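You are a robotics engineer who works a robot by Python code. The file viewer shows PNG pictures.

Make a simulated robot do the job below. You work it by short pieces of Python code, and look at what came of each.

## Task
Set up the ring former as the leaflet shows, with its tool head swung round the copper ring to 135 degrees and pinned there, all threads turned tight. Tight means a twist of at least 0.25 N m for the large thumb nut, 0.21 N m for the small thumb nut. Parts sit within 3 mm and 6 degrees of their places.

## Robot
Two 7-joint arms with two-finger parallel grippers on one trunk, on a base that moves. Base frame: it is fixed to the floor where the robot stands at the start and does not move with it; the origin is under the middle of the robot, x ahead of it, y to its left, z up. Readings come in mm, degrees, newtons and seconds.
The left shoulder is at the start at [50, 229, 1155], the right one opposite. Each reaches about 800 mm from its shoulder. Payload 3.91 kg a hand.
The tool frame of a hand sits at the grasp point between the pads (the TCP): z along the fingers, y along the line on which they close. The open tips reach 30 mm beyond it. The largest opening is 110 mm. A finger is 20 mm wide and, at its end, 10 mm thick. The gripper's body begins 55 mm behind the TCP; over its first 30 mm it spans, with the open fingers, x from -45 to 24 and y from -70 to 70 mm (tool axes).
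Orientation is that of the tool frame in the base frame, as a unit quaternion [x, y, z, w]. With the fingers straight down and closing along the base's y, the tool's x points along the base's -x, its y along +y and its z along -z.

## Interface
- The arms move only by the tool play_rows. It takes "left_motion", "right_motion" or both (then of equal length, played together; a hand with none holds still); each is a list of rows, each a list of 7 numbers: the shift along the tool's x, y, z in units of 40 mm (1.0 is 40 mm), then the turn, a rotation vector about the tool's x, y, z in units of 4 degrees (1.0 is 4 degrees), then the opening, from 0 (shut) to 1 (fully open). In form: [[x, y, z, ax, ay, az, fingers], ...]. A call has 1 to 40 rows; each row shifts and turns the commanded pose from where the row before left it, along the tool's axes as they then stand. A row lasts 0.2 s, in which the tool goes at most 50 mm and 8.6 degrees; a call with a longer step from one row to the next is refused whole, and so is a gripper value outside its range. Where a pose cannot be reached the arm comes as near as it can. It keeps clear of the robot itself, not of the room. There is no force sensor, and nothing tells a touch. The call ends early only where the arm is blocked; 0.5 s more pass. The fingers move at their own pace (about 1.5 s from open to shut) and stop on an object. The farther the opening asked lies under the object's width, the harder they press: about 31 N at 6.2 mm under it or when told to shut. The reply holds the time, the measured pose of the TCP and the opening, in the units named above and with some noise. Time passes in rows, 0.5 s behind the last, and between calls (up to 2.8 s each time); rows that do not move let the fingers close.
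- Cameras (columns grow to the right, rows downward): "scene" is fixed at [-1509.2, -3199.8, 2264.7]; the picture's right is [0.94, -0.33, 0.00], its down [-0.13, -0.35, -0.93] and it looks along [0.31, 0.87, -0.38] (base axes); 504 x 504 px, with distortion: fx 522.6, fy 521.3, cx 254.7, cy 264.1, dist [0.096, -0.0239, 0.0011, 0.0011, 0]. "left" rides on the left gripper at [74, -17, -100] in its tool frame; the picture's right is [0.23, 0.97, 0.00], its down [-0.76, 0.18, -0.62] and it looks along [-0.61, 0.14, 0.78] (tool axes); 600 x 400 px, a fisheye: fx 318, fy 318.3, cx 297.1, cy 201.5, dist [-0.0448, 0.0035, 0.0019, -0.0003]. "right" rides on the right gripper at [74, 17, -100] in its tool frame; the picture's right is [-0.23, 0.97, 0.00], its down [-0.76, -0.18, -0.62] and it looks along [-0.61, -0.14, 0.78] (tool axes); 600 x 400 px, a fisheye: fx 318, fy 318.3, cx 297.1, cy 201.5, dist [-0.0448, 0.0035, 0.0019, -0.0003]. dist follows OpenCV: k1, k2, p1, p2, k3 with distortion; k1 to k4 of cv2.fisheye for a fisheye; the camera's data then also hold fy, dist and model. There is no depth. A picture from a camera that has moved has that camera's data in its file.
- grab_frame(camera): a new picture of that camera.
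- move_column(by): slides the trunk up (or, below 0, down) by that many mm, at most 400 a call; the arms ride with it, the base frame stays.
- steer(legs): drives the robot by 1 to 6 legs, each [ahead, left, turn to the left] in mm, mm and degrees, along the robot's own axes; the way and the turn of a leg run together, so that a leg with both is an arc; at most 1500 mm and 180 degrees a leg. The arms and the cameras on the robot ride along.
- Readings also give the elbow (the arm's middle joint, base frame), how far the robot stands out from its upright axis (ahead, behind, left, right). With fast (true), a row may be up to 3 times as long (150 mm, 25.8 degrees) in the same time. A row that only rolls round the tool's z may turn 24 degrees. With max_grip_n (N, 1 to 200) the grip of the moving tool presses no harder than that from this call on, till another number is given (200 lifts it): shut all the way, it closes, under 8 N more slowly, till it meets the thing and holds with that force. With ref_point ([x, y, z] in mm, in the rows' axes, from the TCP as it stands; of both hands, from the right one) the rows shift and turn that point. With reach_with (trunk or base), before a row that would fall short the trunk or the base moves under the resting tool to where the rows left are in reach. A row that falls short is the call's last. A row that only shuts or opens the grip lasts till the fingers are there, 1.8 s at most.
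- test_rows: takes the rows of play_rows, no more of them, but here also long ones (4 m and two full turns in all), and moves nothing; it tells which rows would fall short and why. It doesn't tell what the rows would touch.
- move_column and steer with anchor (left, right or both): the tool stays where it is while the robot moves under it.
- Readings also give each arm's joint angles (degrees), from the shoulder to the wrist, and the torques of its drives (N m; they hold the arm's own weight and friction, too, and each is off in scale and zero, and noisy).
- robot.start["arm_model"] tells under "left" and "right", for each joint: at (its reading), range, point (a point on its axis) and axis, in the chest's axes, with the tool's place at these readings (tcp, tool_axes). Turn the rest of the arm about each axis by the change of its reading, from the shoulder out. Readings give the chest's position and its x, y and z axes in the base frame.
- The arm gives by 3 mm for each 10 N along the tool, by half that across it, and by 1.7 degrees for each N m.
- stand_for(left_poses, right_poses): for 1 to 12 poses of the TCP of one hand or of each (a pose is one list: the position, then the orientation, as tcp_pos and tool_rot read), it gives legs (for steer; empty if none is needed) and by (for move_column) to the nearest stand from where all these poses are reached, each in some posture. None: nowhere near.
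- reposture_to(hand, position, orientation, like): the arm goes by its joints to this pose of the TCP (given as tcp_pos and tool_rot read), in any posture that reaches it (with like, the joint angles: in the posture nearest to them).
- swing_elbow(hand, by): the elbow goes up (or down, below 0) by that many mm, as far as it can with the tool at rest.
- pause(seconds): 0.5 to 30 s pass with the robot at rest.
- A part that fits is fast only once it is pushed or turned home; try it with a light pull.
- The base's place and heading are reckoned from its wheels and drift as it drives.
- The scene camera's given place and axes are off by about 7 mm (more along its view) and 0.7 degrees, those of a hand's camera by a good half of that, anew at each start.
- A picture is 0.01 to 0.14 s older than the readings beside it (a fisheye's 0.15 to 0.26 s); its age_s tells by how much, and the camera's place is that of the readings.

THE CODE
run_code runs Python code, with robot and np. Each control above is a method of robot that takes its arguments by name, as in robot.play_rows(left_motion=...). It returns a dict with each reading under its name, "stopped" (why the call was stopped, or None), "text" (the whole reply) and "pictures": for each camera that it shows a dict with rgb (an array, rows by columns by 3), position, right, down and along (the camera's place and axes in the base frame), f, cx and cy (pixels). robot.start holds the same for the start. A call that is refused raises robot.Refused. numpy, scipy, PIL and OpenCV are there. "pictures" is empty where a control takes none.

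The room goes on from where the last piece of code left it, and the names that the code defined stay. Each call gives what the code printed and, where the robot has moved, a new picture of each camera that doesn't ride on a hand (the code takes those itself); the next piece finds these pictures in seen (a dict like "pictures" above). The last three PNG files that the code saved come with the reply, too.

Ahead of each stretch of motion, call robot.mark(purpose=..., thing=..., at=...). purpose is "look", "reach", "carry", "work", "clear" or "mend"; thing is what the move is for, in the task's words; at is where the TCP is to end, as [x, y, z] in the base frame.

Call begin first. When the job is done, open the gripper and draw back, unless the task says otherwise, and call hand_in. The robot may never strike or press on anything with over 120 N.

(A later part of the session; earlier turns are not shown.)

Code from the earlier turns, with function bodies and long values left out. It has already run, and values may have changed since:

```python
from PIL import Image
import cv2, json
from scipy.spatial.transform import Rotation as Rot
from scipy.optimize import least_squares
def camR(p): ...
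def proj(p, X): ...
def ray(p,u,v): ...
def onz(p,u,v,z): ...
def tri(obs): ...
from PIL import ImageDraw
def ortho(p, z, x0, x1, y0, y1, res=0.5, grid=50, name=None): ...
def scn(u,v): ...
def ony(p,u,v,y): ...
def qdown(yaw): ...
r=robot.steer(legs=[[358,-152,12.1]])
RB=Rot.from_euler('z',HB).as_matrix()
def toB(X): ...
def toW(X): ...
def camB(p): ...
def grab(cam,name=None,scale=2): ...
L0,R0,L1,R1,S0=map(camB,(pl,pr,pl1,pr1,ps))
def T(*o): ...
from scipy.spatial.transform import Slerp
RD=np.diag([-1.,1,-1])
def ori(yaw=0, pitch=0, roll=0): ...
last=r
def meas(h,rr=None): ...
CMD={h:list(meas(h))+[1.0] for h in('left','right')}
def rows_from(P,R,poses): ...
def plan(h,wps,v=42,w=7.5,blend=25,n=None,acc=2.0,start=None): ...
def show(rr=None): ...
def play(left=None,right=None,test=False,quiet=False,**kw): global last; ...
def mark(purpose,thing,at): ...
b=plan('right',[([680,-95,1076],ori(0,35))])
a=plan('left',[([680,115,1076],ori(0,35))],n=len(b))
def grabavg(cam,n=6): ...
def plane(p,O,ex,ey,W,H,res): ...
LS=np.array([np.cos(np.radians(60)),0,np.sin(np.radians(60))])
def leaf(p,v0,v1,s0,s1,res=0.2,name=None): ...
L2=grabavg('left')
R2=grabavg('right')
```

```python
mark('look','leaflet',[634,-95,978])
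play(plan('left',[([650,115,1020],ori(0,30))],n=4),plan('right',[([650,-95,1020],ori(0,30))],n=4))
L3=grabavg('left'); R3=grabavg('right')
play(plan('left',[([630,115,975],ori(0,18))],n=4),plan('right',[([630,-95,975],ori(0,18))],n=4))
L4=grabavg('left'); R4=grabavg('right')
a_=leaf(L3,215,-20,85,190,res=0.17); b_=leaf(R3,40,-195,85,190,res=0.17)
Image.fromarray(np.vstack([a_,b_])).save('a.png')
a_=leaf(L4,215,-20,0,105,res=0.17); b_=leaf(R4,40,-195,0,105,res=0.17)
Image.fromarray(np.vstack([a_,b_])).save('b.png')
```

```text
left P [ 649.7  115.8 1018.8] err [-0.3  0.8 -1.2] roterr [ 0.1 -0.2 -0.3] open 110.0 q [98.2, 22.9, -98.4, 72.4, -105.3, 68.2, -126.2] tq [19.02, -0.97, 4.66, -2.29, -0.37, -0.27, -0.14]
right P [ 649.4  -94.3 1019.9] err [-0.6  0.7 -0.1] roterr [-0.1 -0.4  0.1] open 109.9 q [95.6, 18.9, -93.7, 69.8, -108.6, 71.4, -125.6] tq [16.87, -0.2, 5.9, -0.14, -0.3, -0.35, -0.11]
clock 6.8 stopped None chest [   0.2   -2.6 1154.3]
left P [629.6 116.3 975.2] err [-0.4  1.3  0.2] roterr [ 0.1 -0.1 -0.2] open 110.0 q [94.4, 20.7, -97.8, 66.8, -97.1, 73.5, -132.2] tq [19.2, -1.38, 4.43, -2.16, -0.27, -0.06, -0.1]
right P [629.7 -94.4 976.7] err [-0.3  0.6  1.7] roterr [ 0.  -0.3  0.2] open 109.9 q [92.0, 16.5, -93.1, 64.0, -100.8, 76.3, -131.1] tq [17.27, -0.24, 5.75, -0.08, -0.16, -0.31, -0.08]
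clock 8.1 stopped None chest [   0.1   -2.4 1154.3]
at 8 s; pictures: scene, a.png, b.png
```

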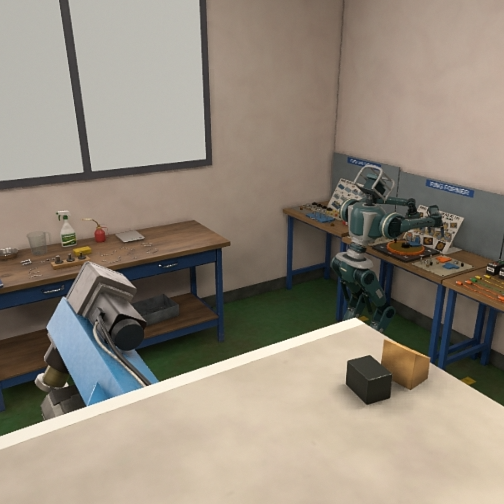

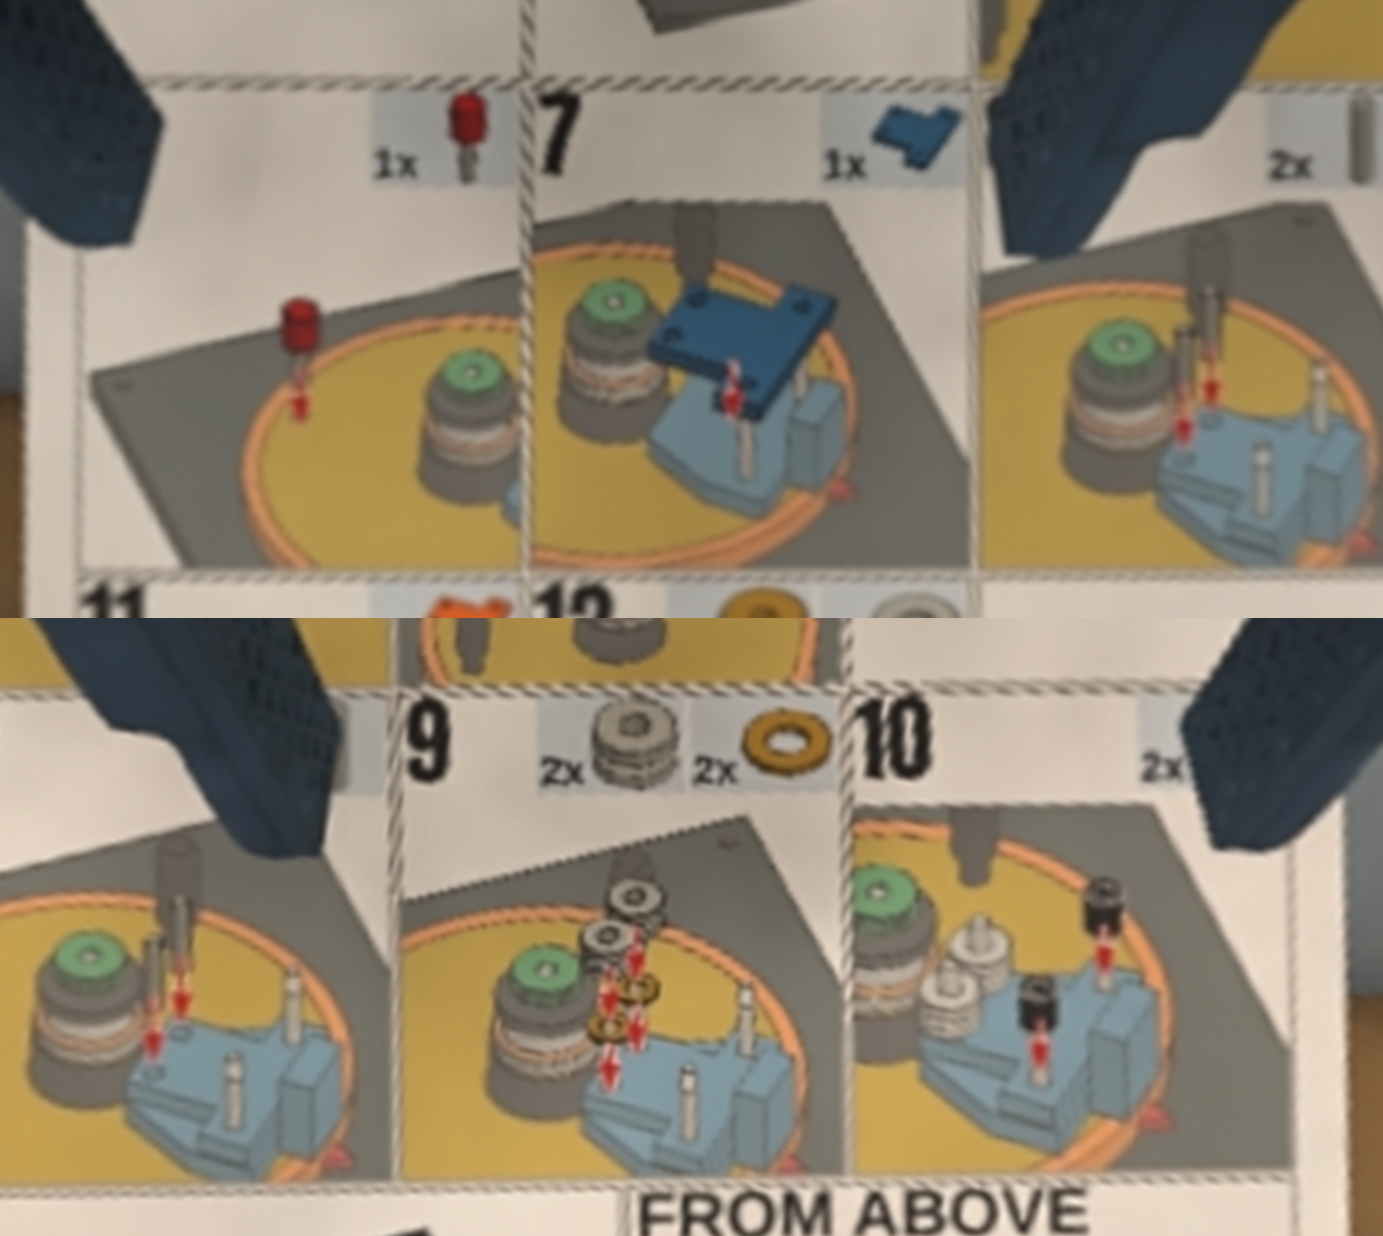

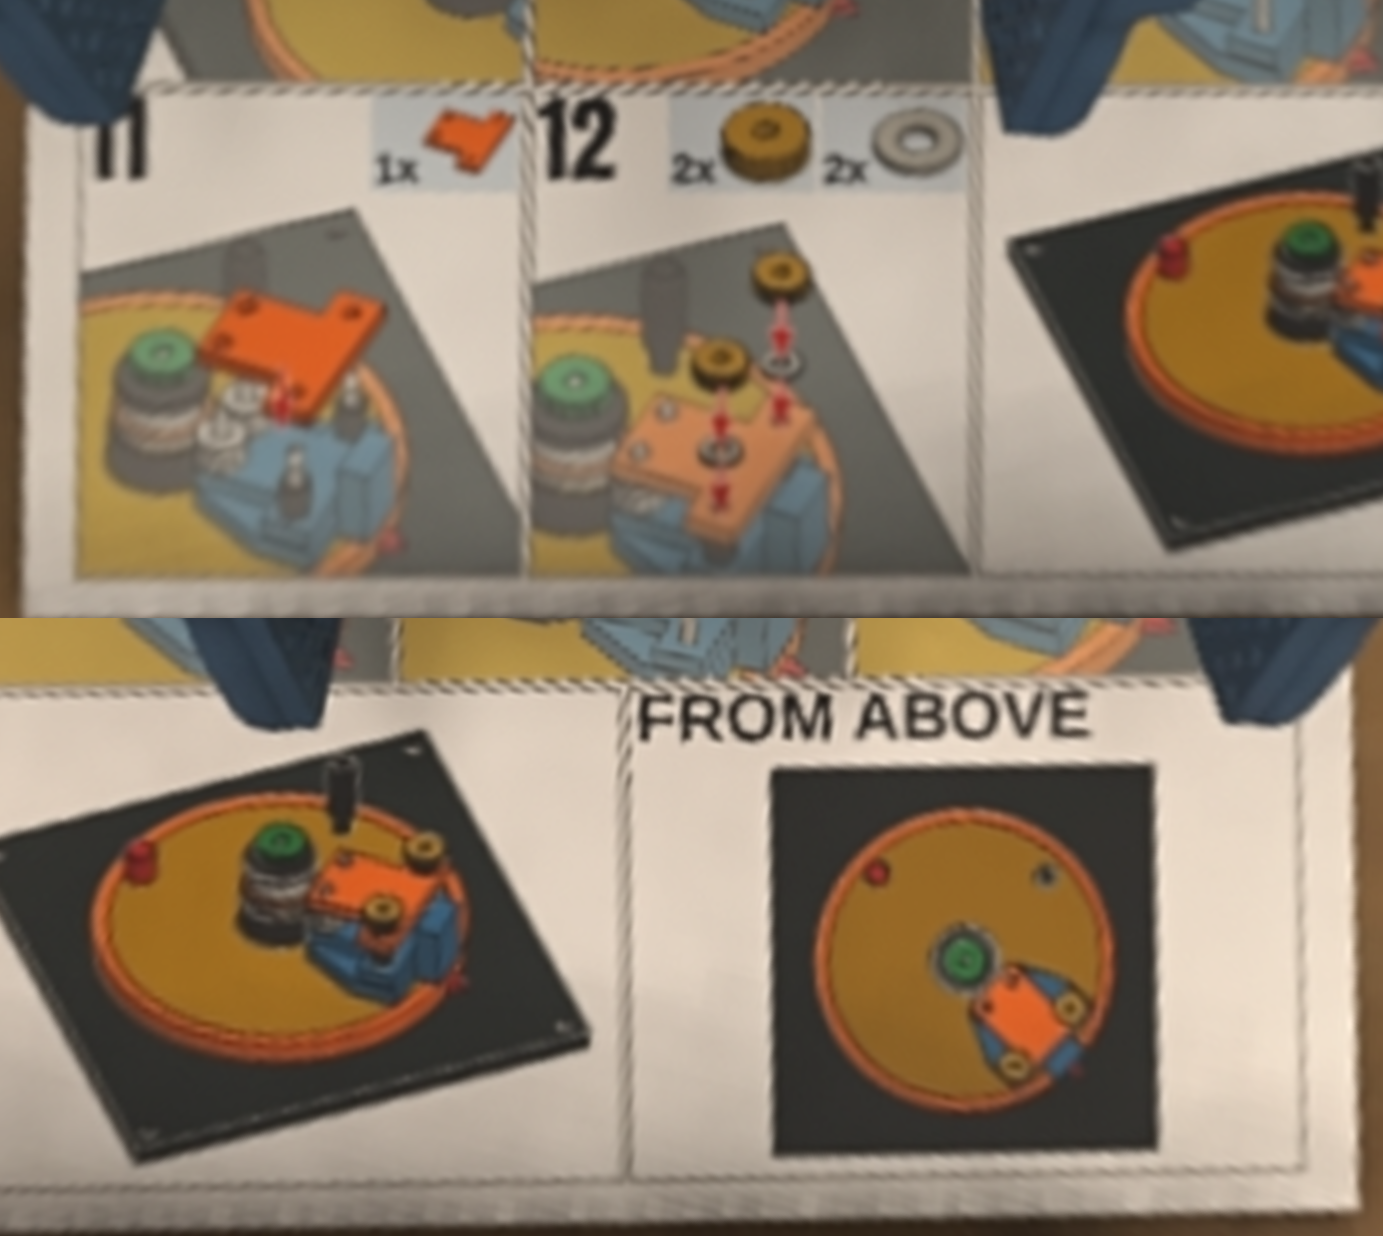

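```python
import pickle
rr=robot.grab_frame(camera='left'); print(rr.keys()); print(rr['text'])
def toolcam(p,h):
    P,R=meas(h); q=dict(p); q['position']=R.T@(p['position']-P)
    for k in('right','down','along'): q[k]=R.T@p[k]
    return q
np.set_printoptions(precision=4)
for p,h in((L4,'left'),(R4,'right')):
    q=toolcam(p,h); print(q['position'],camR(q))
np.set_printoptions(precision=2)
def crop(p,u0,u1,v0,v1,s,pts=(),lines=(),ticks=True,gain=1.0):
    M=np.array([[s,0,-u0*s],[0,s,-v0*s]],float)
    im=cv2.warpAffine(p['rgb'],M,(int((u1-u0)*s),int((v1-v0)*s)),flags=cv2.INTER_CUBIC)
    if gain!=1: im=(255*(im/255.)**(1/gain)).astype(np.uint8)
    I=Image.fromarray(im); D=ImageDraw.Draw(I)
    for X in pts:
        u,v=proj(p,X); x,y=(u-u0)*s,(v-v0)*s; D.line([(x-5,y),(x+5,y)],fill=(255,0,255)); D.line([(x,y-5),(x,y+5)],fill=(255,0,255))
    for Ln in lines:
        uv=proj(p,Ln); 
        for u,v in uv: D.point(((u-u0)*s,(v-v0)*s),fill=(0,255,255))
    if ticks:
        st=10 if s>=4 else 50
        for u in range(int(np.ceil(u0/st)*st),int(u1),st): D.line([((u-u0)*s,0),((u-u0)*s,6)],fill=(255,255,0)); D.text(((u-u0)*s-8,8),str(u),fill=(255,255,0))
        for v in range(int(np.ceil(v0/st)*st),int(v1),st): D.line([(0,(v-v0)*s),(6,(v-v0)*s)],fill=(255,255,0)); D.text((8,(v-v0)*s-5),str(v),fill=(255,255,0))
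    return I
def cat(ims,name,cols=None):
    cols=cols or len(ims); w=max(i.width for i in ims); h=max(i.height for i in ims); rows=-(-len(ims)//cols)
    O=Image.new('RGB',(w*cols,h*rows))
    for k,i in enumerate(ims): O.paste(i,((k%cols)*w,(k//cols)*h))
    O.save(name)
fp=[[x,y,z] for x in(-10,10) for y in(-55,55,-65,65) for z in(30,0,-30)]
ql=toolcam(L4,'left'); qr=toolcam(R4,'right')
cat([crop(ql,80,210,100,240,5,fp,gain=1.8),crop(ql,370,500,140,280,5,fp,gain=1.8),crop(qr,100,230,140,280,5,fp,gain=1.8),crop(qr,400,530,100,240,5,fp,gain=1.8)],'a.png',2)
cat([crop(L4,0,600,0,300,2.2),crop(R4,0,600,0,300,2.2)],'b.png',1)
```

```text
dict_keys(['stopped', 'text', 'taken', 'pictures'])
taken
[ 74.745  -16.4806 -98.8821] [[ 0.228   0.9736 -0.0005]
 [-0.7603  0.1777 -0.6247]
 [-0.6082  0.1429  0.7808]]
[  73.5706   18.2773 -100.6554] [[-0.2269  0.9739  0.0011]
 [-0.7619 -0.1768 -0.6231]
 [-0.6067 -0.1422  0.7821]]
at 8 s; pictures: a.png, b.png
```

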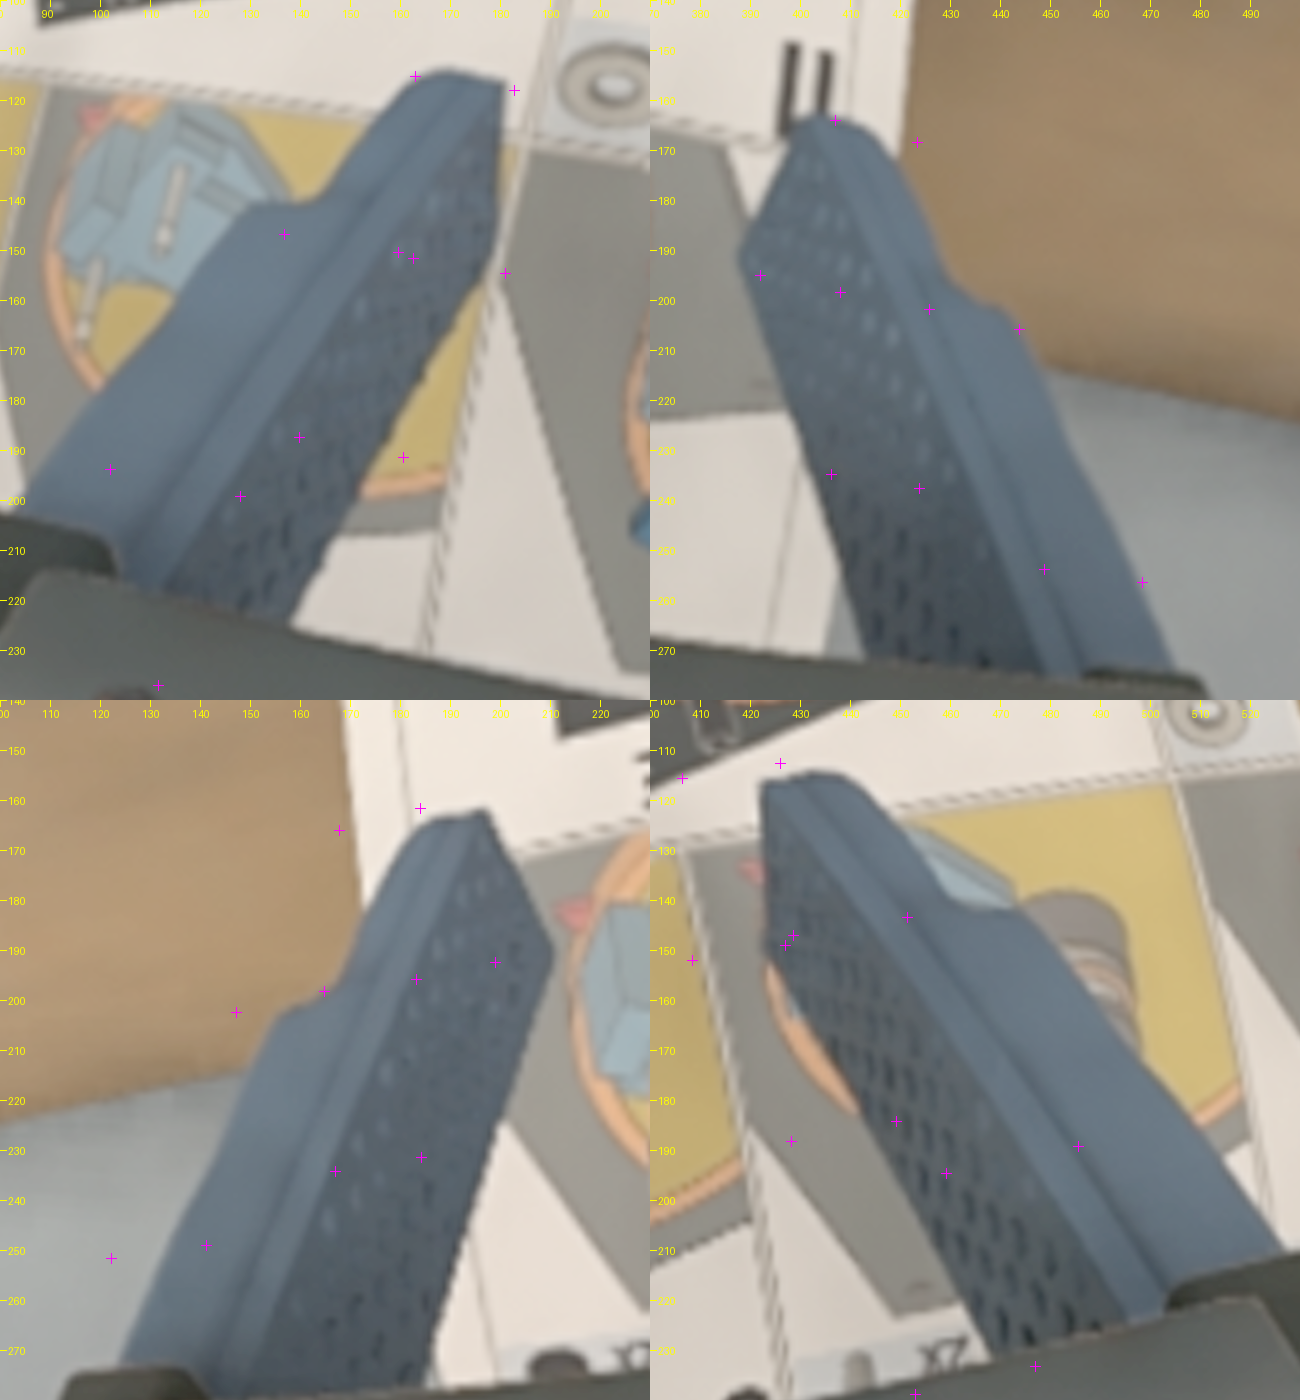

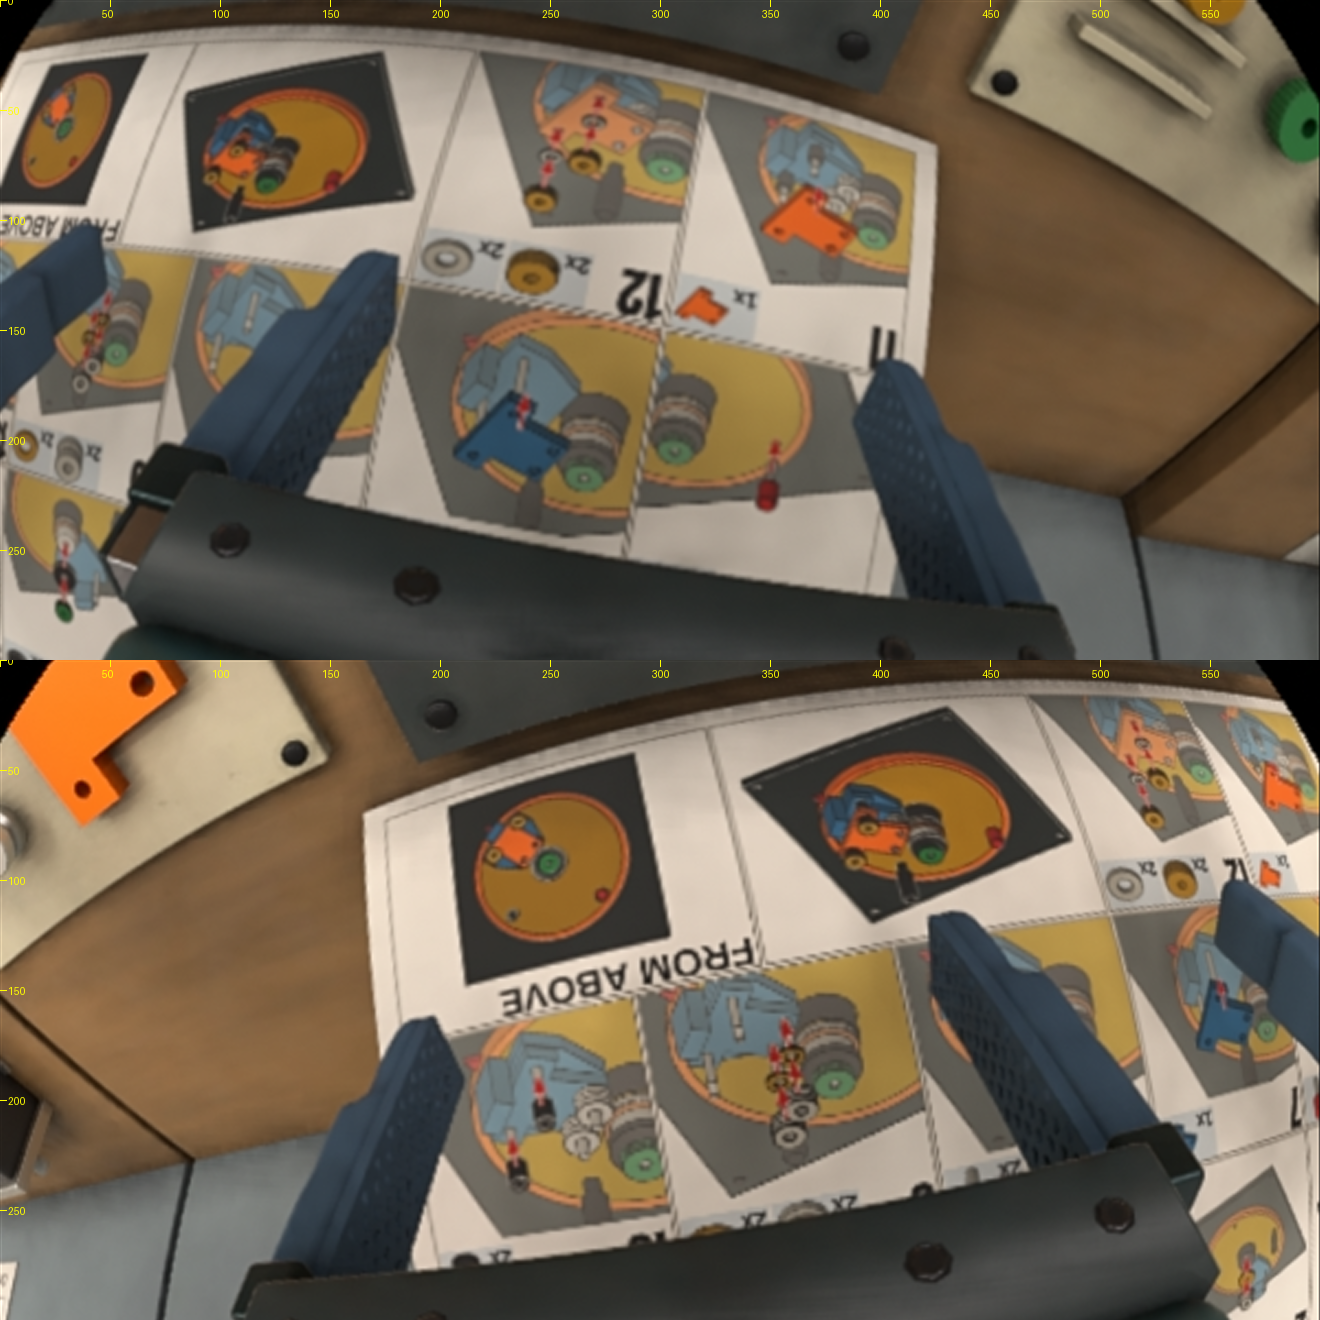

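```python
np.set_printoptions(precision=3)
for h in('left','right'):
    gs=[grab(h) for i in range(6)]
    print(np.array([g['position'] for g in gs])); print(np.array([g['along'] for g in gs]))
    print(np.std([g['rgb'].astype(float) for g in gs],0).mean())
print(last['text'])
np.set_printoptions(precision=2)
```

```text
[[ 527.855  100.141 1046.   ]
 [ 527.855  100.141 1046.   ]
 [ 527.855  100.141 1046.   ]
 [ 527.855  100.141 1046.   ]
 [ 527.855  100.141 1046.   ]
 [ 527.855  100.141 1046.   ]]
[[ 0.821  0.14  -0.553]
 [ 0.821  0.14  -0.553]
 [ 0.821  0.14  -0.553]
 [ 0.821  0.14  -0.553]
 [ 0.821  0.14  -0.553]
 [ 0.821  0.14  -0.553]]
3.9948289565128947
[[ 528.238  -76.499 1049.2  ]
 [ 528.238  -76.499 1049.2  ]
 [ 528.238  -76.499 1049.2  ]
 [ 528.238  -76.499 1049.2  ]
 [ 528.238  -76.499 1049.2  ]
 [ 528.238  -76.499 1049.2  ]]
[[ 0.822 -0.139 -0.552]
 [ 0.822 -0.139 -0.552]
 [ 0.822 -0.139 -0.552]
 [ 0.822 -0.139 -0.552]
 [ 0.822 -0.139 -0.552]
 [ 0.822 -0.139 -0.552]]
2.8968789805055803
clock: 8.1
left_tcp_pos: [965.9, 136.6, 975.2]
left_tool_rot: [-0.101, 0.982, 0.017, 0.156]
left_opening: 110.0
left_joint angles: [94.4, 20.7, -97.8, 66.8, -97.1, 73.5, -132.2]
left_joint torques: [19.2, -1.38, 4.43, -2.16, -0.27, -0.06, -0.1]
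left_elbow: [648.3, 275.9, 1175.3]
right_tcp_pos: [1009.8, -69.5, 976.7]
right_tool_rot: [-0.105, 0.982, 0.017, 0.158]
right_opening: 109.9
right_joint angles: [92.0, 16.5, -93.1, 64.0, -100.8, 76.3, -131.1]
right_joint torques: [17.27, -0.24, 5.75, -0.08, -0.16, -0.31, -0.08]
right_elbow: [781.5, -330.3, 1165.8]
left joints allow a turn about the tool's z of: [40.0, -310.0]
right joints allow a turn about the tool's z of: [310.0, -40.0]
trunk travel left (down, up): [-375.0, 128.0]
robot x, y, heading: [374.7, -108.2, 12.1]
stands out: [654.0, 295.0, 387.0, 362.0]
chest position: [374.8, -110.4, 1154.3]
chest axes: [[0.9783, 0.2071, 0.0001], [-0.2071, 0.9783, -0.0002], [-0.0001, 0.0001, 1.0]]
at 8 s; pictures: none, as the robot has not moved
```

```python
for p in (L0,L1): p['cam']='left'
for p in (R0,R1): p['cam']='right'
VIEWS=dict(L0=L0,L1=L1,L2=L2,L3=L3,L4=L4,R0=R0,R1=R1,R2=R2,R3=R3,R4=R4)
def gmask(cam):
    m=np.ones((400,600),np.uint8)
    poly=np.array([(0,400),(0,260),(45,240),(65,198),(82,198),(127,138),(143,137),(162,110),(185,112),(184,156),(142,224),(300,252),(408,268),(384,191),(398,158),(416,162),(433,195),(444,198),(477,270),(492,275),(520,400)])
    if cam=='right': poly=np.stack([602-poly[:,0],poly[:,1]],1)
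    cv2.fillPoly(m,[poly.astype(np.int32)],0)
    yy,xx=np.mgrid[:400,:600]; m[np.hypot(xx-297,yy-201)>320]=0
    return cv2.erode(m,np.ones((7,7),np.uint8))
GM={c:gmask(c) for c in('left','right')}
res=0.5; O=np.array([628,215,830])+LS*300
def lrect(p,mask=None):
    a_,b_=np.meshgrid(np.arange(0,410,res),np.arange(0,300,res))
    X=O+a_[...,None]*np.array([0,-1,0])+b_[...,None]*(-LS)
    uv=proj(p,X).astype(np.float32)
    g=cv2.remap(cv2.cvtColor(p['rgb'],cv2.COLOR_RGB2GRAY),uv[...,0],uv[...,1],cv2.INTER_CUBIC).astype(np.float32)
    m=GM[p['cam']].copy()
    if mask: m[mask]=0
    mm=cv2.remap(m,uv[...,0],uv[...,1],cv2.INTER_NEAREST)
    return cv2.GaussianBlur(g,(0,0),1.2),mm
ex={'L2':np.s_[:,:60],'L3':np.s_[:,:60],'L4':np.s_[100:,:60],'R2':np.s_[:,545:],'R3':np.s_[:,545:],'R4':np.s_[90:,545:]}
RE={k:lrect(VIEWS[k],ex.get(k)) for k in('L1','L2','L3','L4','R1','R2','R3','R4')}
tracks=[]
hw=18; sr=26
cands=[]
for ref in('L3','R3','L4','R4','L2','R2'):
    g,m=RE[ref]; me=cv2.erode(m,np.ones((2*hw+3,2*hw+3),np.uint8)); me[:hw+sr+2]=0; me[-hw-sr-2:]=0; me[:,:hw+sr+2]=0; me[:,-hw-sr-2:]=0
    for c in cands: cv2.circle(me,(c[1],c[2]),22,0,-1)
    f=cv2.goodFeaturesToTrack(g,80,0.03,22,mask=me,blockSize=15)
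    if f is not None:
        for x,y in f[:,0]: cands.append((ref,int(x),int(y)))
for ref,x,y in cands:
    t=RE[ref][0][y-hw:y+hw+1,x-hw:x+hw+1]; tr={}
    for k,(g,m) in RE.items():
        if k==ref: xx,yy=x,y
        else:
            c=cv2.matchTemplate(g[y-hw-sr:y+hw+sr+1,x-hw-sr:x+hw+sr+1],t,cv2.TM_CCOEFF_NORMED)
            j,i=np.unravel_index(c.argmax(),c.shape)
            if c[j,i]<0.88 or min(i,j)==0 or max(i,j)==2*sr: continue
            xx=x+i-sr; yy=y+j-sr
            if not m[yy-hw:yy+hw+1,xx-hw:xx+hw+1].all(): continue
            xx+=0.5*(c[j,i-1]-c[j,i+1])/(c[j,i-1]-2*c[j,i]+c[j,i+1]); yy+=0.5*(c[j-1,i]-c[j+1,i])/(c[j-1,i]-2*c[j,i]+c[j+1,i])
        tr[k]=proj(VIEWS[k],O+xx*res*np.array([0,-1,0])-yy*res*LS)
    if len(tr)>=2: tracks.append(tr)
print(len(tracks),{k:sum(k in t for t in tracks) for k in RE})
def blob(p,u,v,r=6,dark=True):
    g=cv2.cvtColor(p['rgb'],cv2.COLOR_RGB2GRAY).astype(float)
    for it in range(3):
        yy,xx=np.mgrid[:400,:600]; d=np.hypot(xx-u,yy-v); bg=np.median(g[(d>r)&(d<r+2.5)])
        m=d<=r; w=(bg-g[m]) if dark else (g[m]-bg); top=np.percentile(w,90); w=np.clip(w/top-0.3,0,0.4)
        u=(w*xx[m]).sum()/w.sum(); v=(w*yy[m]).sum()/w.sum()
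    return np.array([u,v])
man={
 'tl_fr':{'L0':(509/2,482/2,4),'R1':(1016/2,311/2,3.5),'L1':(570/2,186/2,6),'L4':(1004/2.2,82/2.2,9)},
 'tl_fl':{'L0':(757/2,484/2,4),'R1':(1173/2,283/2,3),'L1':(873/2,265/2,5)},
 'tl_nr':{'L0':(485/2,196/2,5)},
 'tl_nl':{'L0':(819/2,208/2,5),'R0':(1144/2,263/2,3.5)},
 'tr_fl':{'R1':(574/2,396/2,4.5),'L1':(95/2,139/2,4),'R4':(294/2.2,93/2.2,9)},
 'tr_nl':{'R1':(463/2,71/2,5.5),'L0':(74/2,242/2,3),'R0':(555/2,488/2,4)},
 'b_fr':{'R1':(642/2,396/2,5),'L1':(134/2,149/2,5),'R4':(441/2.2,54/2.2,10)},
 'b_fl':{'L1':(486/2,182/2,6),'L4':(853/2.2,46/2.2,10)},
 'b_nr':{'R1':(539/2,30/2,6),'L0':(99/2,227/2,4),'R0':(601/2,468/2,4.5)},
 'hole':{'R1':(792/2,53/2,6),'L0':(227/2,264/2,5),'R0':(774/2,459/2,5)},
 'green':{'L0':(639/2,446/2,4),'R1':(1120/2,246/2,3),'L1':(765/2,154/2,6)},
 'nut1':{'L0':(552/2,429/2,4),'R1':(1069/2,237/2,3),'L1':(662/2,100/2,6)},
}
PT={n:{k:blob(VIEWS[k],u-0.25,v-0.25,r) for k,(u,v,r) in d.items()} for n,d in man.items() if len(d)>1}
for n in PT: print(n,{k:(PT[n][k]-man[n][k][:2]).round(1) for k in PT[n]})
```

```text
168 {'L1': 97, 'L2': 41, 'L3': 71, 'L4': 66, 'R1': 15, 'R2': 53, 'R3': 83, 'R4': 66}
tl_fr {'L0': array([-0.6,  0.9]), 'R1': array([-0.6, -0.1]), 'L1': array([-0.8, -0.4]), 'L4': array([-0.2,  0.3])}
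tl_fl {'L0': array([-0.6, -0.1]), 'R1': array([ 0.2, -0.2]), 'L1': array([-0.3, -0. ])}
tl_nl {'L0': array([-0.4,  0.1]), 'R0': array([ 1.1, -0.2])}
tr_fl {'R1': array([-0.3,  0.1]), 'L1': array([-0.1, -0.2]), 'R4': array([0.3, 0.1])}
tr_nl {'R1': array([-0. , -0.2]), 'L0': array([-0.6, -0.3]), 'R0': array([-0.7, -0.6])}
b_fr {'R1': array([-0.6, -0.5]), 'L1': array([-0.5, -0. ]), 'R4': array([0.9, 0.6])}
b_fl {'L1': array([-0.3,  0.3]), 'L4': array([-0.3,  0.6])}
b_nr {'R1': array([-0.2, -0.1]), 'L0': array([ 0.1, -0.7]), 'R0': array([-0.6, -0.3])}
hole {'R1': array([-0.3, -0.2]), 'L0': array([-0.5, -0.1]), 'R0': array([-0.2, -0.2])}
green {'L0': array([-0.1,  0.3]), 'R1': array([0.4, 0.7]), 'L1': array([-0.3, -0.2])}
nut1 {'L0': array([-0.5,  0.6]), 'R1': array([-0.4,  0.7]), 'L1': array([-0.1, -0.1])}
at 8 s; pictures: none, as the robot has not moved
```

```python
from scipy.sparse import lil_matrix
def nomcam(h):
    s=-1 if h=='left' else 1
    al=np.array([-0.6078,-s*0.1421,0.7813]); al/=np.linalg.norm(al)
    ri=np.array([-s*0.1421,0.6078,0]); ri/=np.linalg.norm(ri)
    q={k:L4[k] for k in('f','fy','cx','cy','dist','model')}
    q.update(position=np.array([74,s*17.3,-100.]),right=ri,down=np.cross(al,ri),along=al,cam=h); return q
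NC={h:nomcam(h) for h in('left','right')}
def tool_of(p):
    n=NC[p['cam']]; R=camR(p).T@camR(n); U,_,Vt=np.linalg.svd(R); R=U@Vt
    return p['position']-R@n['position'],R
def mkcam(h,P,R,c,base=None):
    n=NC[h]; q=dict(base or n); Rc=camR(n)@Rot.from_rotvec(c[3:],degrees=True).as_matrix().T
    q['position']=P+R@(n['position']+c[:3]); q['right'],q['down'],q['along']=Rc@R.T; q['P']=P; q['R']=R
    return q
FING={'left':[((1,-1),(180.8,116.2)),((-1,-1),(179.5,150.5)),((1,1),(401,163.3)),((-1,1),(387.7,191.3))],
      'right':[((1,-1),(197,162)),((-1,-1),(210.8,191)),((1,1),(422.3,116)),((-1,1),(422.8,150.5))]}
def BA(VIEWS,PT,tracks,sp=0.4,sr_=0.08,fing=1.0,extra=None,c0=None):
    vk=list(VIEWS); TP={k:tool_of(VIEWS[k]) for k in vk}; pn=list(PT)
    X0=[tri([(VIEWS[k],*uv) for k,uv in PT[n].items()])[0] for n in pn]
    nv=len(vk)
    x0=np.r_[np.zeros(12) if c0 is None else c0,np.zeros(3),[628,60,0],[10,55,30],np.zeros(6*nv),np.ravel(X0)]
    tk={k:([i for i,t in enumerate(tracks) if k in t],np.array([t[k] for t in tracks if k in t])) for k in vk}
    def rays(p,uv):
        d=p['dist']; x=(uv[:,0]-p['cx'])/p['f']; y=(uv[:,1]-p['cy'])/p['fy']; td=np.hypot(x,y); th=td
        for i in range(15): th=td/(1+d[0]*th**2+d[1]*th**4+d[2]*th**6+d[3]*th**8)
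        return np.stack([np.sin(th)*x/td,np.sin(th)*y/td,np.cos(th)],1)
    tr={k:rays(VIEWS[k],tk[k][1]) for k in vk if len(tk[k][0])}
    def cams(x):
        C={}
        for i,k in enumerate(vk):
            P,R=TP[k]; e=x[21+6*i:27+6*i]; P=P+e[:3]; R=Rot.from_rotvec(e[3:],degrees=True).as_matrix()@R
            if k in('L0','R0'):
                Z=Rot.from_euler('z',x[14],degrees=True).as_matrix(); P=Z@P+[x[12],x[13],0]; R=Z@R
            h=VIEWS[k]['cam']; C[k]=mkcam(h,P,R,x[:6] if h=='left' else x[6:12],VIEWS[k])
        return C
    def f(x,parts=False):
        C=cams(x); out={}
        n=Rot.from_euler('z',x[17],degrees=True).apply([-np.sin(np.radians(x[16])),0,np.cos(np.radians(x[16]))]); A=np.array([x[15],0,830])
        S=np.zeros((len(tracks),3)); W=np.zeros(len(tracks))
        for k in tr:
            d=tr[k]@camR(C[k]); t=((A-C[k]['position'])@n)/(d@n); w=1/t**2
            S[tk[k][0]]+=(C[k]['position']+d*t[:,None])*w[:,None]; W[tk[k][0]]+=w
        S/=W[:,None]
        out['leaf']=np.concatenate([((proj(C[k],S[tk[k][0]])-tk[k][1])/0.4).ravel() for k in tr])
        X=x[21+6*nv:].reshape(-1,3)
        out['pts']=np.concatenate([(proj(C[k],X[i])-uv)/0.35 for i,nm in enumerate(pn) for k,uv in PT[nm].items()])
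        w,y,z=x[18:21]
        out['fing']=fing*np.concatenate([(proj(mkcam(h,np.zeros(3),np.eye(3),x[6*j:6*j+6]),[a*w,b*y,z])-uv)/0.8 for j,h in enumerate(('left','right')) for (a,b),uv in FING[h]])
        out['prior']=np.r_[x[:12]/([3,3,3,.35,.35,.35]*2),x[12:15]/[8,8,.5],(x[18:21]-[10,55,30])/[1,.3,.7]]
        out['view']=(x[21:21+6*nv].reshape(-1,6)/([sp]*3+[sr_]*3)).ravel()
        if extra: out['extra']=extra(x,dict(zip(pn,X)),C)
        return out if parts else np.concatenate(list(out.values()))
    s=least_squares(f,x0,loss='soft_l1',f_scale=2,x_scale='jac',max_nfev=30)
    x=s.x; sd=np.sqrt(np.diag(np.linalg.inv(s.jac.T@s.jac)))
    print({k:round(float(np.sqrt(np.mean(v**2))),2) for k,v in f(x,True).items()})
    print('left',x[:6],sd[:6]); print('right',x[6:12],sd[6:12]); print('odo',x[12:15],'leaf',x[15:18],'fing',x[18:21])
    return x,cams(x),dict(zip(pn,x[21+6*nv:].reshape(-1,3))),f
x,C,X,f=BA(VIEWS,PT,tracks)
print(x[21:21+60].reshape(-1,6)); print(f(x,True)['fing'])
for n in X: print(n,X[n])
x2,_,_,_=BA(VIEWS,PT,tracks,sp=0.03,sr_=0.01)
x3,_,_,_=BA(VIEWS,PT,tracks,fing=0.01)
```

```text
{'leaf': 0.26, 'pts': 0.48, 'fing': 0.55, 'prior': 0.95, 'view': 1.01}
left [ 2.09  2.58 -4.14  0.19 -0.13 -0.47] [0.48 0.38 0.9  0.1  0.13 0.08]
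right [ 2.15 -5.69 -0.34  0.18 -0.54  0.17] [0.49 0.37 0.93 0.1  0.12 0.08]
odo [2.36 1.83 0.02] leaf [635.97  59.8    0.94] fing [ 9.46 55.45 29.22]
[[-0.1   0.06 -0.03  0.02  0.05  0.04]
 [-0.05  0.42  0.21  0.03 -0.03  0.03]
 [ 0.04  0.32 -0.42  0.06 -0.    0.  ]
 [ 0.28 -0.39  0.53  0.03 -0.01  0.01]
 [ 0.25 -0.21  1.05 -0.2  -0.03 -0.04]
 [ 0.11 -0.05 -0.08 -0.01 -0.01 -0.07]
 [ 0.21 -0.06  0.25 -0.03 -0.13 -0.03]
 [-0.94  0.41 -1.49 -0.07  0.06  0.07]
 [-0.31 -0.27  0.37  0.03  0.03 -0.  ]
 [ 0.21 -0.17 -1.22  0.01  0.01  0.03]]
[ 0.78 -0.26  0.08 -1.1  -0.1  -0.85 -0.8   0.02  0.07  0.02  0.22  0.42 -0.2   0.97  0.44  0.43]
tl_fr [591.51 226.08 828.81]
tl_fl [586.72 479.53 831.57]
tl_nl [287.69 476.36 833.88]
tr_fl [ 597.91 -213.36  826.77]
tr_nl [ 298.25 -217.21  825.79]
b_fr [ 603.17 -153.11  837.1 ]
b_fl [598.14 166.85 839.2 ]
b_nr [ 283.33 -157.49  836.36]
hole [327.92   3.45 855.92]
green [525.74 353.15 843.08]
nut1 [509.13 272.46 842.15]
{'leaf': 0.55, 'pts': 0.56, 'fing': 2.66, 'prior': 1.37, 'view': 6.45}
left [ 0.99  2.44 -7.57 -0.02  0.1  -0.41] [0.4  0.23 0.37 0.04 0.05 0.03]
right [ 3.65 -5.68 -1.99  0.04 -0.59  0.31] [0.4  0.24 0.33 0.05 0.04 0.03]
odo [ 0.92  2.53 -0.01] leaf [634.04  59.83   1.29] fing [ 9.54 55.91 28.21]
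{'leaf': 0.26, 'pts': 0.46, 'fing': 0.04, 'prior': 0.92, 'view': 0.82}
left [ 2.72  4.38 -6.32  0.03  0.02 -0.33] [1.28 2.86 1.15 0.12 0.14 0.1 ]
right [ 4.29 -4.19 -1.19  0.01 -0.48  0.3 ] [1.33 2.86 1.19 0.13 0.13 0.09]
odo [1.6  2.57 0.  ] leaf [633.58  59.68   1.01] fing [10. 55. 30.]
at 8 s; pictures: none, as the robot has not moved
```

```python
np.set_printoptions(precision=2)
def shift(a,b,box):
    ga=cv2.cvtColor(a['rgb'],cv2.COLOR_RGB2GRAY).astype(np.float32)[box]; gb=cv2.cvtColor(b['rgb'],cv2.COLOR_RGB2GRAY).astype(np.float32)[box]
    return np.array(cv2.phaseCorrelate(ga,gb)[0])
for i in range(3):
    last=robot.pause(seconds=0.5)
    for h,ref in(('left',L4),('right',R4)):
        p=grabavg(h,3); P,R=tool_of(p); Pm,Rm=meas(h)
        print(h,'cam->tcp',P,'meas',Pm,'rot cam-meas',Rot.from_matrix(R@Rm.T).as_rotvec(degrees=True),'rot cam-cmd',Rot.from_matrix(R@CMD[h][1].T).as_rotvec(degrees=True),'imgshift',shift(ref,p,np.s_[10:138,220:380]))
print(tool_of(L4)[0],tool_of(R4)[0])
```

```text
left cam->tcp [629.15 117.15 974.26] meas [629.53 116.25 975.5 ] rot cam-meas [-0.02  0.    0.01] rot cam-cmd [ 0.2  -0.08 -0.21] imgshift [-1.44  1.63]
right cam->tcp [630.13 -93.66 977.18] meas [629.99 -94.65 976.5 ] rot cam-meas [-0.04  0.05  0.04] rot cam-cmd [-0.03 -0.23  0.24] imgshift [-0.01  0.32]
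left cam->tcp [629.3  117.23 974.39] meas [629.63 116.23 975.6 ] rot cam-meas [-0.03 -0.02  0.02] rot cam-cmd [ 0.19 -0.1  -0.2 ] imgshift [-1.3   1.31]
right cam->tcp [630.14 -93.67 977.19] meas [630.06 -94.77 976.6 ] rot cam-meas [-0.04  0.04  0.03] rot cam-cmd [-0.03 -0.24  0.24] imgshift [0.12 0.18]
left cam->tcp [629.29 117.23 974.39] meas [629.65 116.33 975.6 ] rot cam-meas [-0.03 -0.02  0.02] rot cam-cmd [ 0.19 -0.09 -0.2 ] imgshift [-1.4  1.3]
right cam->tcp [630.12 -93.78 977.19] meas [630.06 -94.77 976.6 ] rot cam-meas [-0.04  0.04  0.03] rot cam-cmd [-0.03 -0.24  0.23] imgshift [0.22 0.16]
[629.32 117.25 973.97] [629.83 -93.43 977.32]
at 10 s; pictures: scene
```

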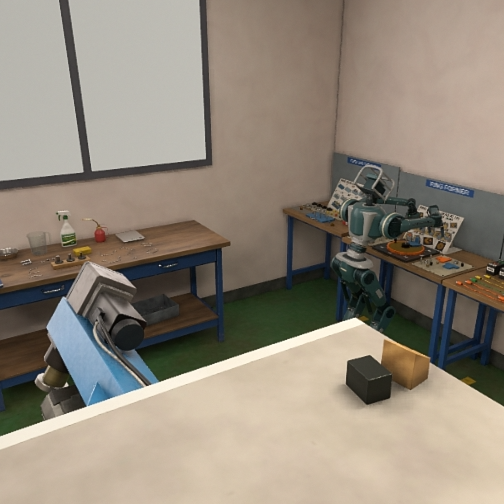

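```python
MEAS={}
def snap(key,h,n=6):
    p=grabavg(h,n); p['meas']=meas(h); p['cmd']=(CMD[h][0].copy(),CMD[h][1].copy()); p['open']=last[h+'_opening']; VIEWS[key]=p; return p
L5=snap('L5','left'); R5=snap('R5','right')
def hold(ps_,n=2): return list(ps_)+[ps_[-1]]*n
a=plan('left',[([560,200,1020],ori(20,8)),([470,340,1020],ori(45,0))],n=11)
b=plan('right',[([540,-190,1020],ori(8,8)),([400,-290,1040],ori(20,0))],n=11)
t=play(a,b,test=True)
if 'every row' in t['text']:
    mark('reach','brass shim',[470,340,1020])
    play(hold(a),hold(b))
    L6=snap('L6','left'); R6=snap('R6','right')
    crop(L6,0,600,0,300,2.4).save('a.png'); crop(R6,0,600,0,300,2.4).save('b.png')
    for p in (L6,R6): print(tool_of(p)[0],p['meas'][0])
```

```text
11 rows; every row is in reach
left P [ 470.1  341.4 1020.2] err [0.1 1.4 0.2] roterr [ 0.  -0.1  0.2] open 110.0 q [101.4, 62.1, -94.8, 95.8, -84.4, 94.6, -101.2] tq [12.32, -3.32, 4.72, -1.71, 0.01, 0.03, -0.01]
right P [ 401.4 -289.5 1041.3] err [1.4 0.5 1.3] roterr [ 0.  -0.5 -0.2] open 109.9 q [100.6, 65.2, -88.0, 114.7, -81.2, 98.5, -149.7] tq [10.37, -2.2, 5.75, -0.4, 0.1, 0.05, -0.02]
clock 12.2 stopped None chest [   0.2   -2.5 1153.8]
[ 470.8   341.92 1018.97] [ 470.06  341.43 1020.2 ]
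[ 401.11 -289.71 1040.45] [ 401.39 -289.48 1041.3 ]
at 12 s; pictures: scene, a.png, b.png
```

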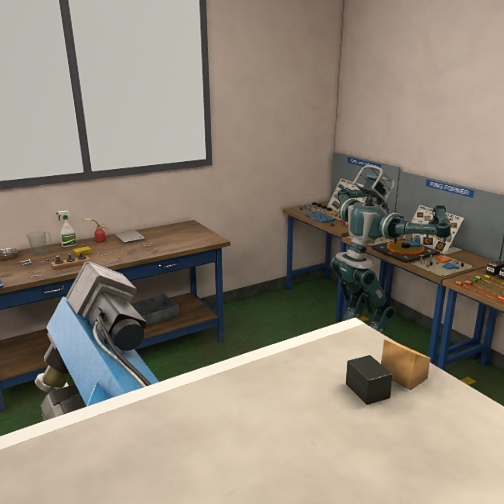

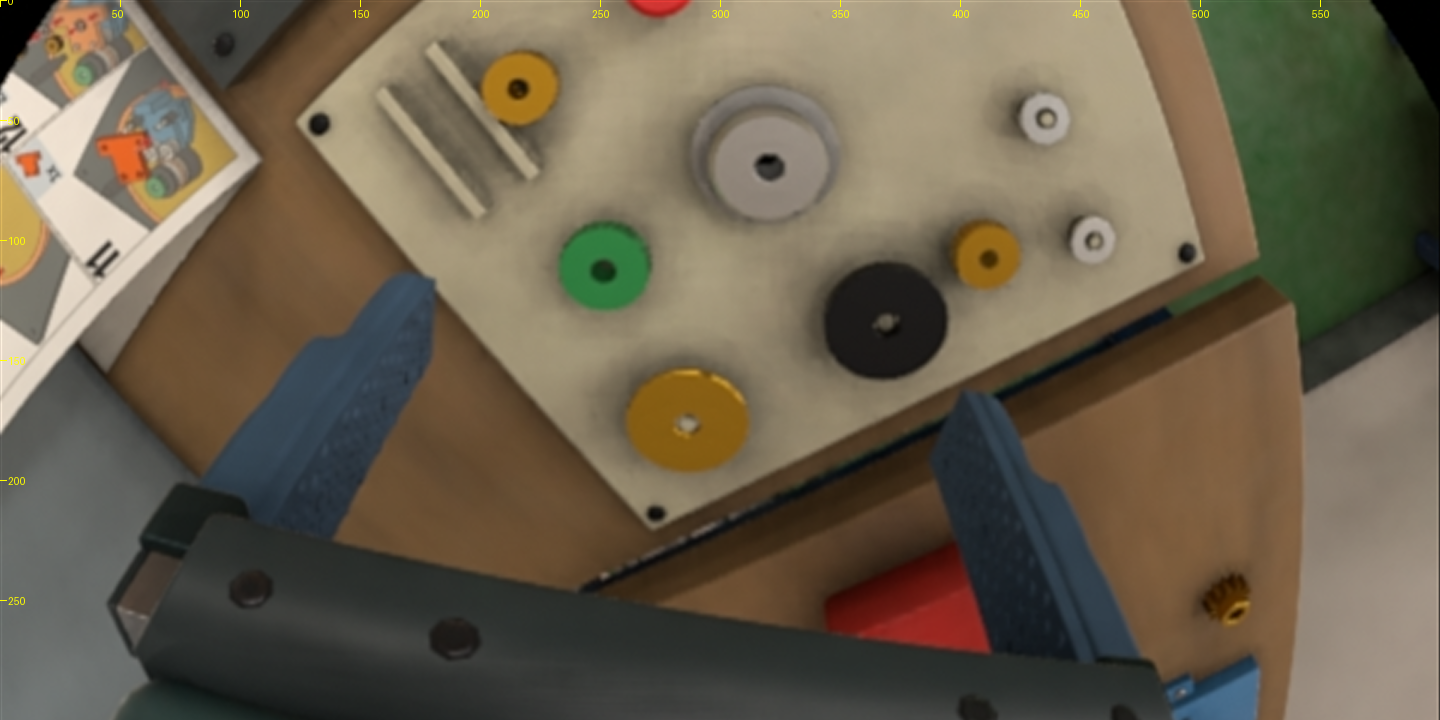

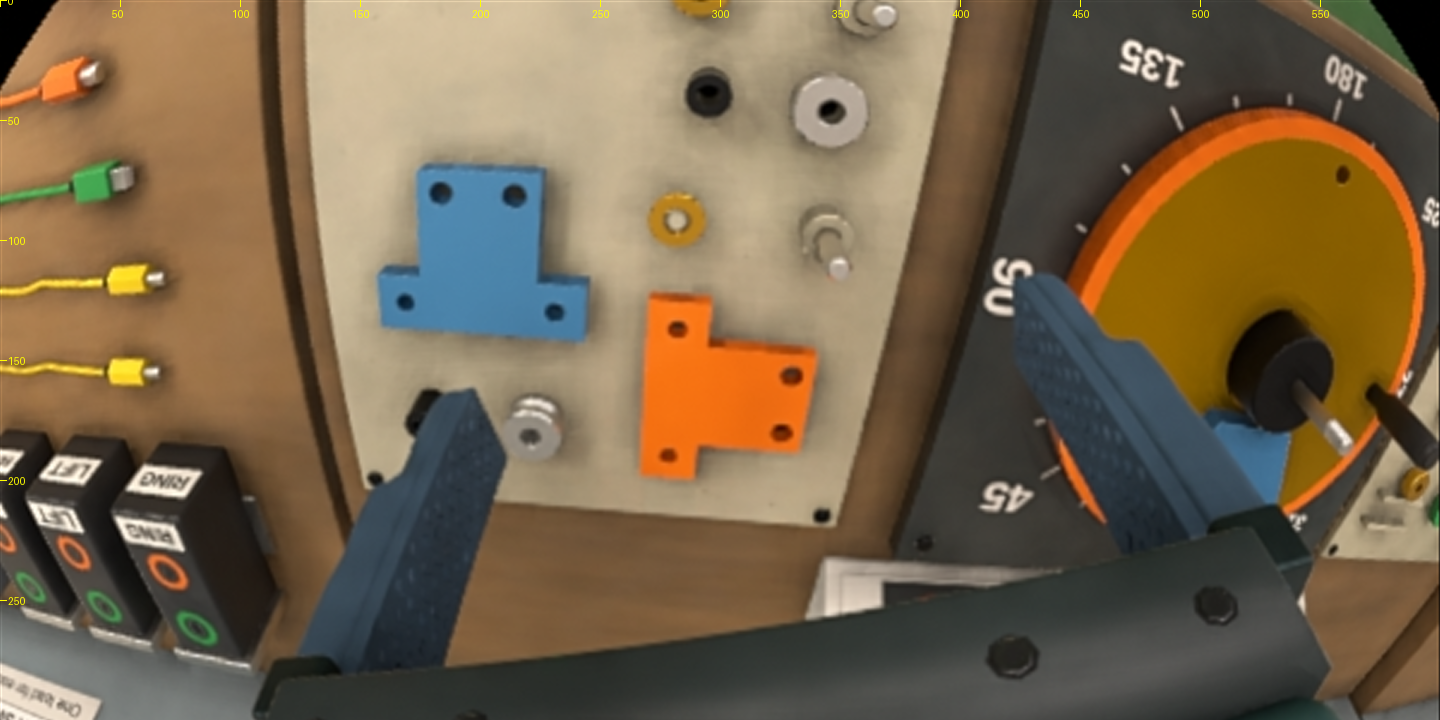

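```python
def addpt(n,k,u,v,r,dark=True,s=2.4):
    q=blob(VIEWS[k],u/s,v/s,r,dark) if r else np.array([u/s,v/s]); PT.setdefault(n,{})[k]=q
    if np.hypot(*(q-[u/s,v/s]))>1.5: print('moved',n,k,q-[u/s,v/s])
# replace stale L4/R4 by settled L5/R5
for old,new in(('L4','L5'),('R4','R5')):
    g0=cv2.cvtColor(VIEWS[old]['rgb'],cv2.COLOR_RGB2GRAY); g1=cv2.cvtColor(VIEWS[new]['rgb'],cv2.COLOR_RGB2GRAY)
    ts=[t for t in tracks if old in t]+[t for t in PT.values() if old in t]
    p0=np.array([t[old] for t in ts],np.float32); p1,st,_=cv2.calcOpticalFlowPyrLK(g0,g1,p0,None,winSize=(21,21),maxLevel=1)
    for t,q in zip(ts,p1): t[new]=q.astype(float); del t[old]
    del VIEWS[old]
addpt('tl_fr','L6',319,123,7); addpt('tl_fl','L6',655,513,6); addpt('tl_nl','L6',1186,253,6); addpt('b_fl','L6',223,45,7)
addpt('green','L6',603,271,8); addpt('nut1','L6',518,89,7)
addpt('mand','L6',769,166,9); addpt('mand','L1',796,55,5,s=2); addpt('mand','L0',642,384,4,s=2); addpt('mand','R1',1133,177,3,s=2)
addpt('nut2','L6',989,259,6); addpt('nut2','L1',915,22,4,s=2); addpt('nut2','L0',742,322,3.5,s=2)
addpt('tr_fl','R6',822,515,6); addpt('b_fr','R6',924,542,5); addpt('hole','R6',1342,174,6)
for n,a_,b_ in[('bl1',(441,193),(300,294)),('bl2',(514,195),(333,285)),('bl3',(405,302),(308,349)),('or1',(677,329),(436,321)),('or2',(668,455),(467,387)),('or3',(791,376),(505,325)),('or4',(781,432),(517,357)),('rol1',(831,111),(446,188))]:
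    addpt(n,'R6',*a_,7); addpt(n,'R1',*b_,4.5,s=2)
addpt('or2','R5',82,129,7,s=2.2); addpt('or4','R5',142,23,8,s=2.2)
addpt('or2','L1',36,108,3,s=2); addpt('or4','L1',64,78,3.5,s=2); addpt('or3','L1',63,49,3.5,s=2)
import inspect
STALE={'L2','L3','R2','R3','L1','R1'}
src=open('/dev/null').read()
def BA2(VIEWS,PT,tracks,sp=0.3,sr_=0.05,usemeas=False,**kw):
    V=dict(VIEWS)
    if usemeas:
        for k in V:
            if 'meas' in V[k]:
                q=mkcam(V[k]['cam'],*V[k]['meas'],np.zeros(6),V[k]); V[k]=q
    spv=np.array([[(1.0 if k in STALE else sp)]*3+[(0.15 if k in STALE else sr_)]*3 for k in V])
    class W(list): pass
    return BA(V,PT,tracks,sp=spv,**kw)
```

```text
moved or2 L1 [ 3.34 -0.94]
moved or4 L1 [-0.47  1.81]
at 12 s; pictures: none, as the robot has not moved
```

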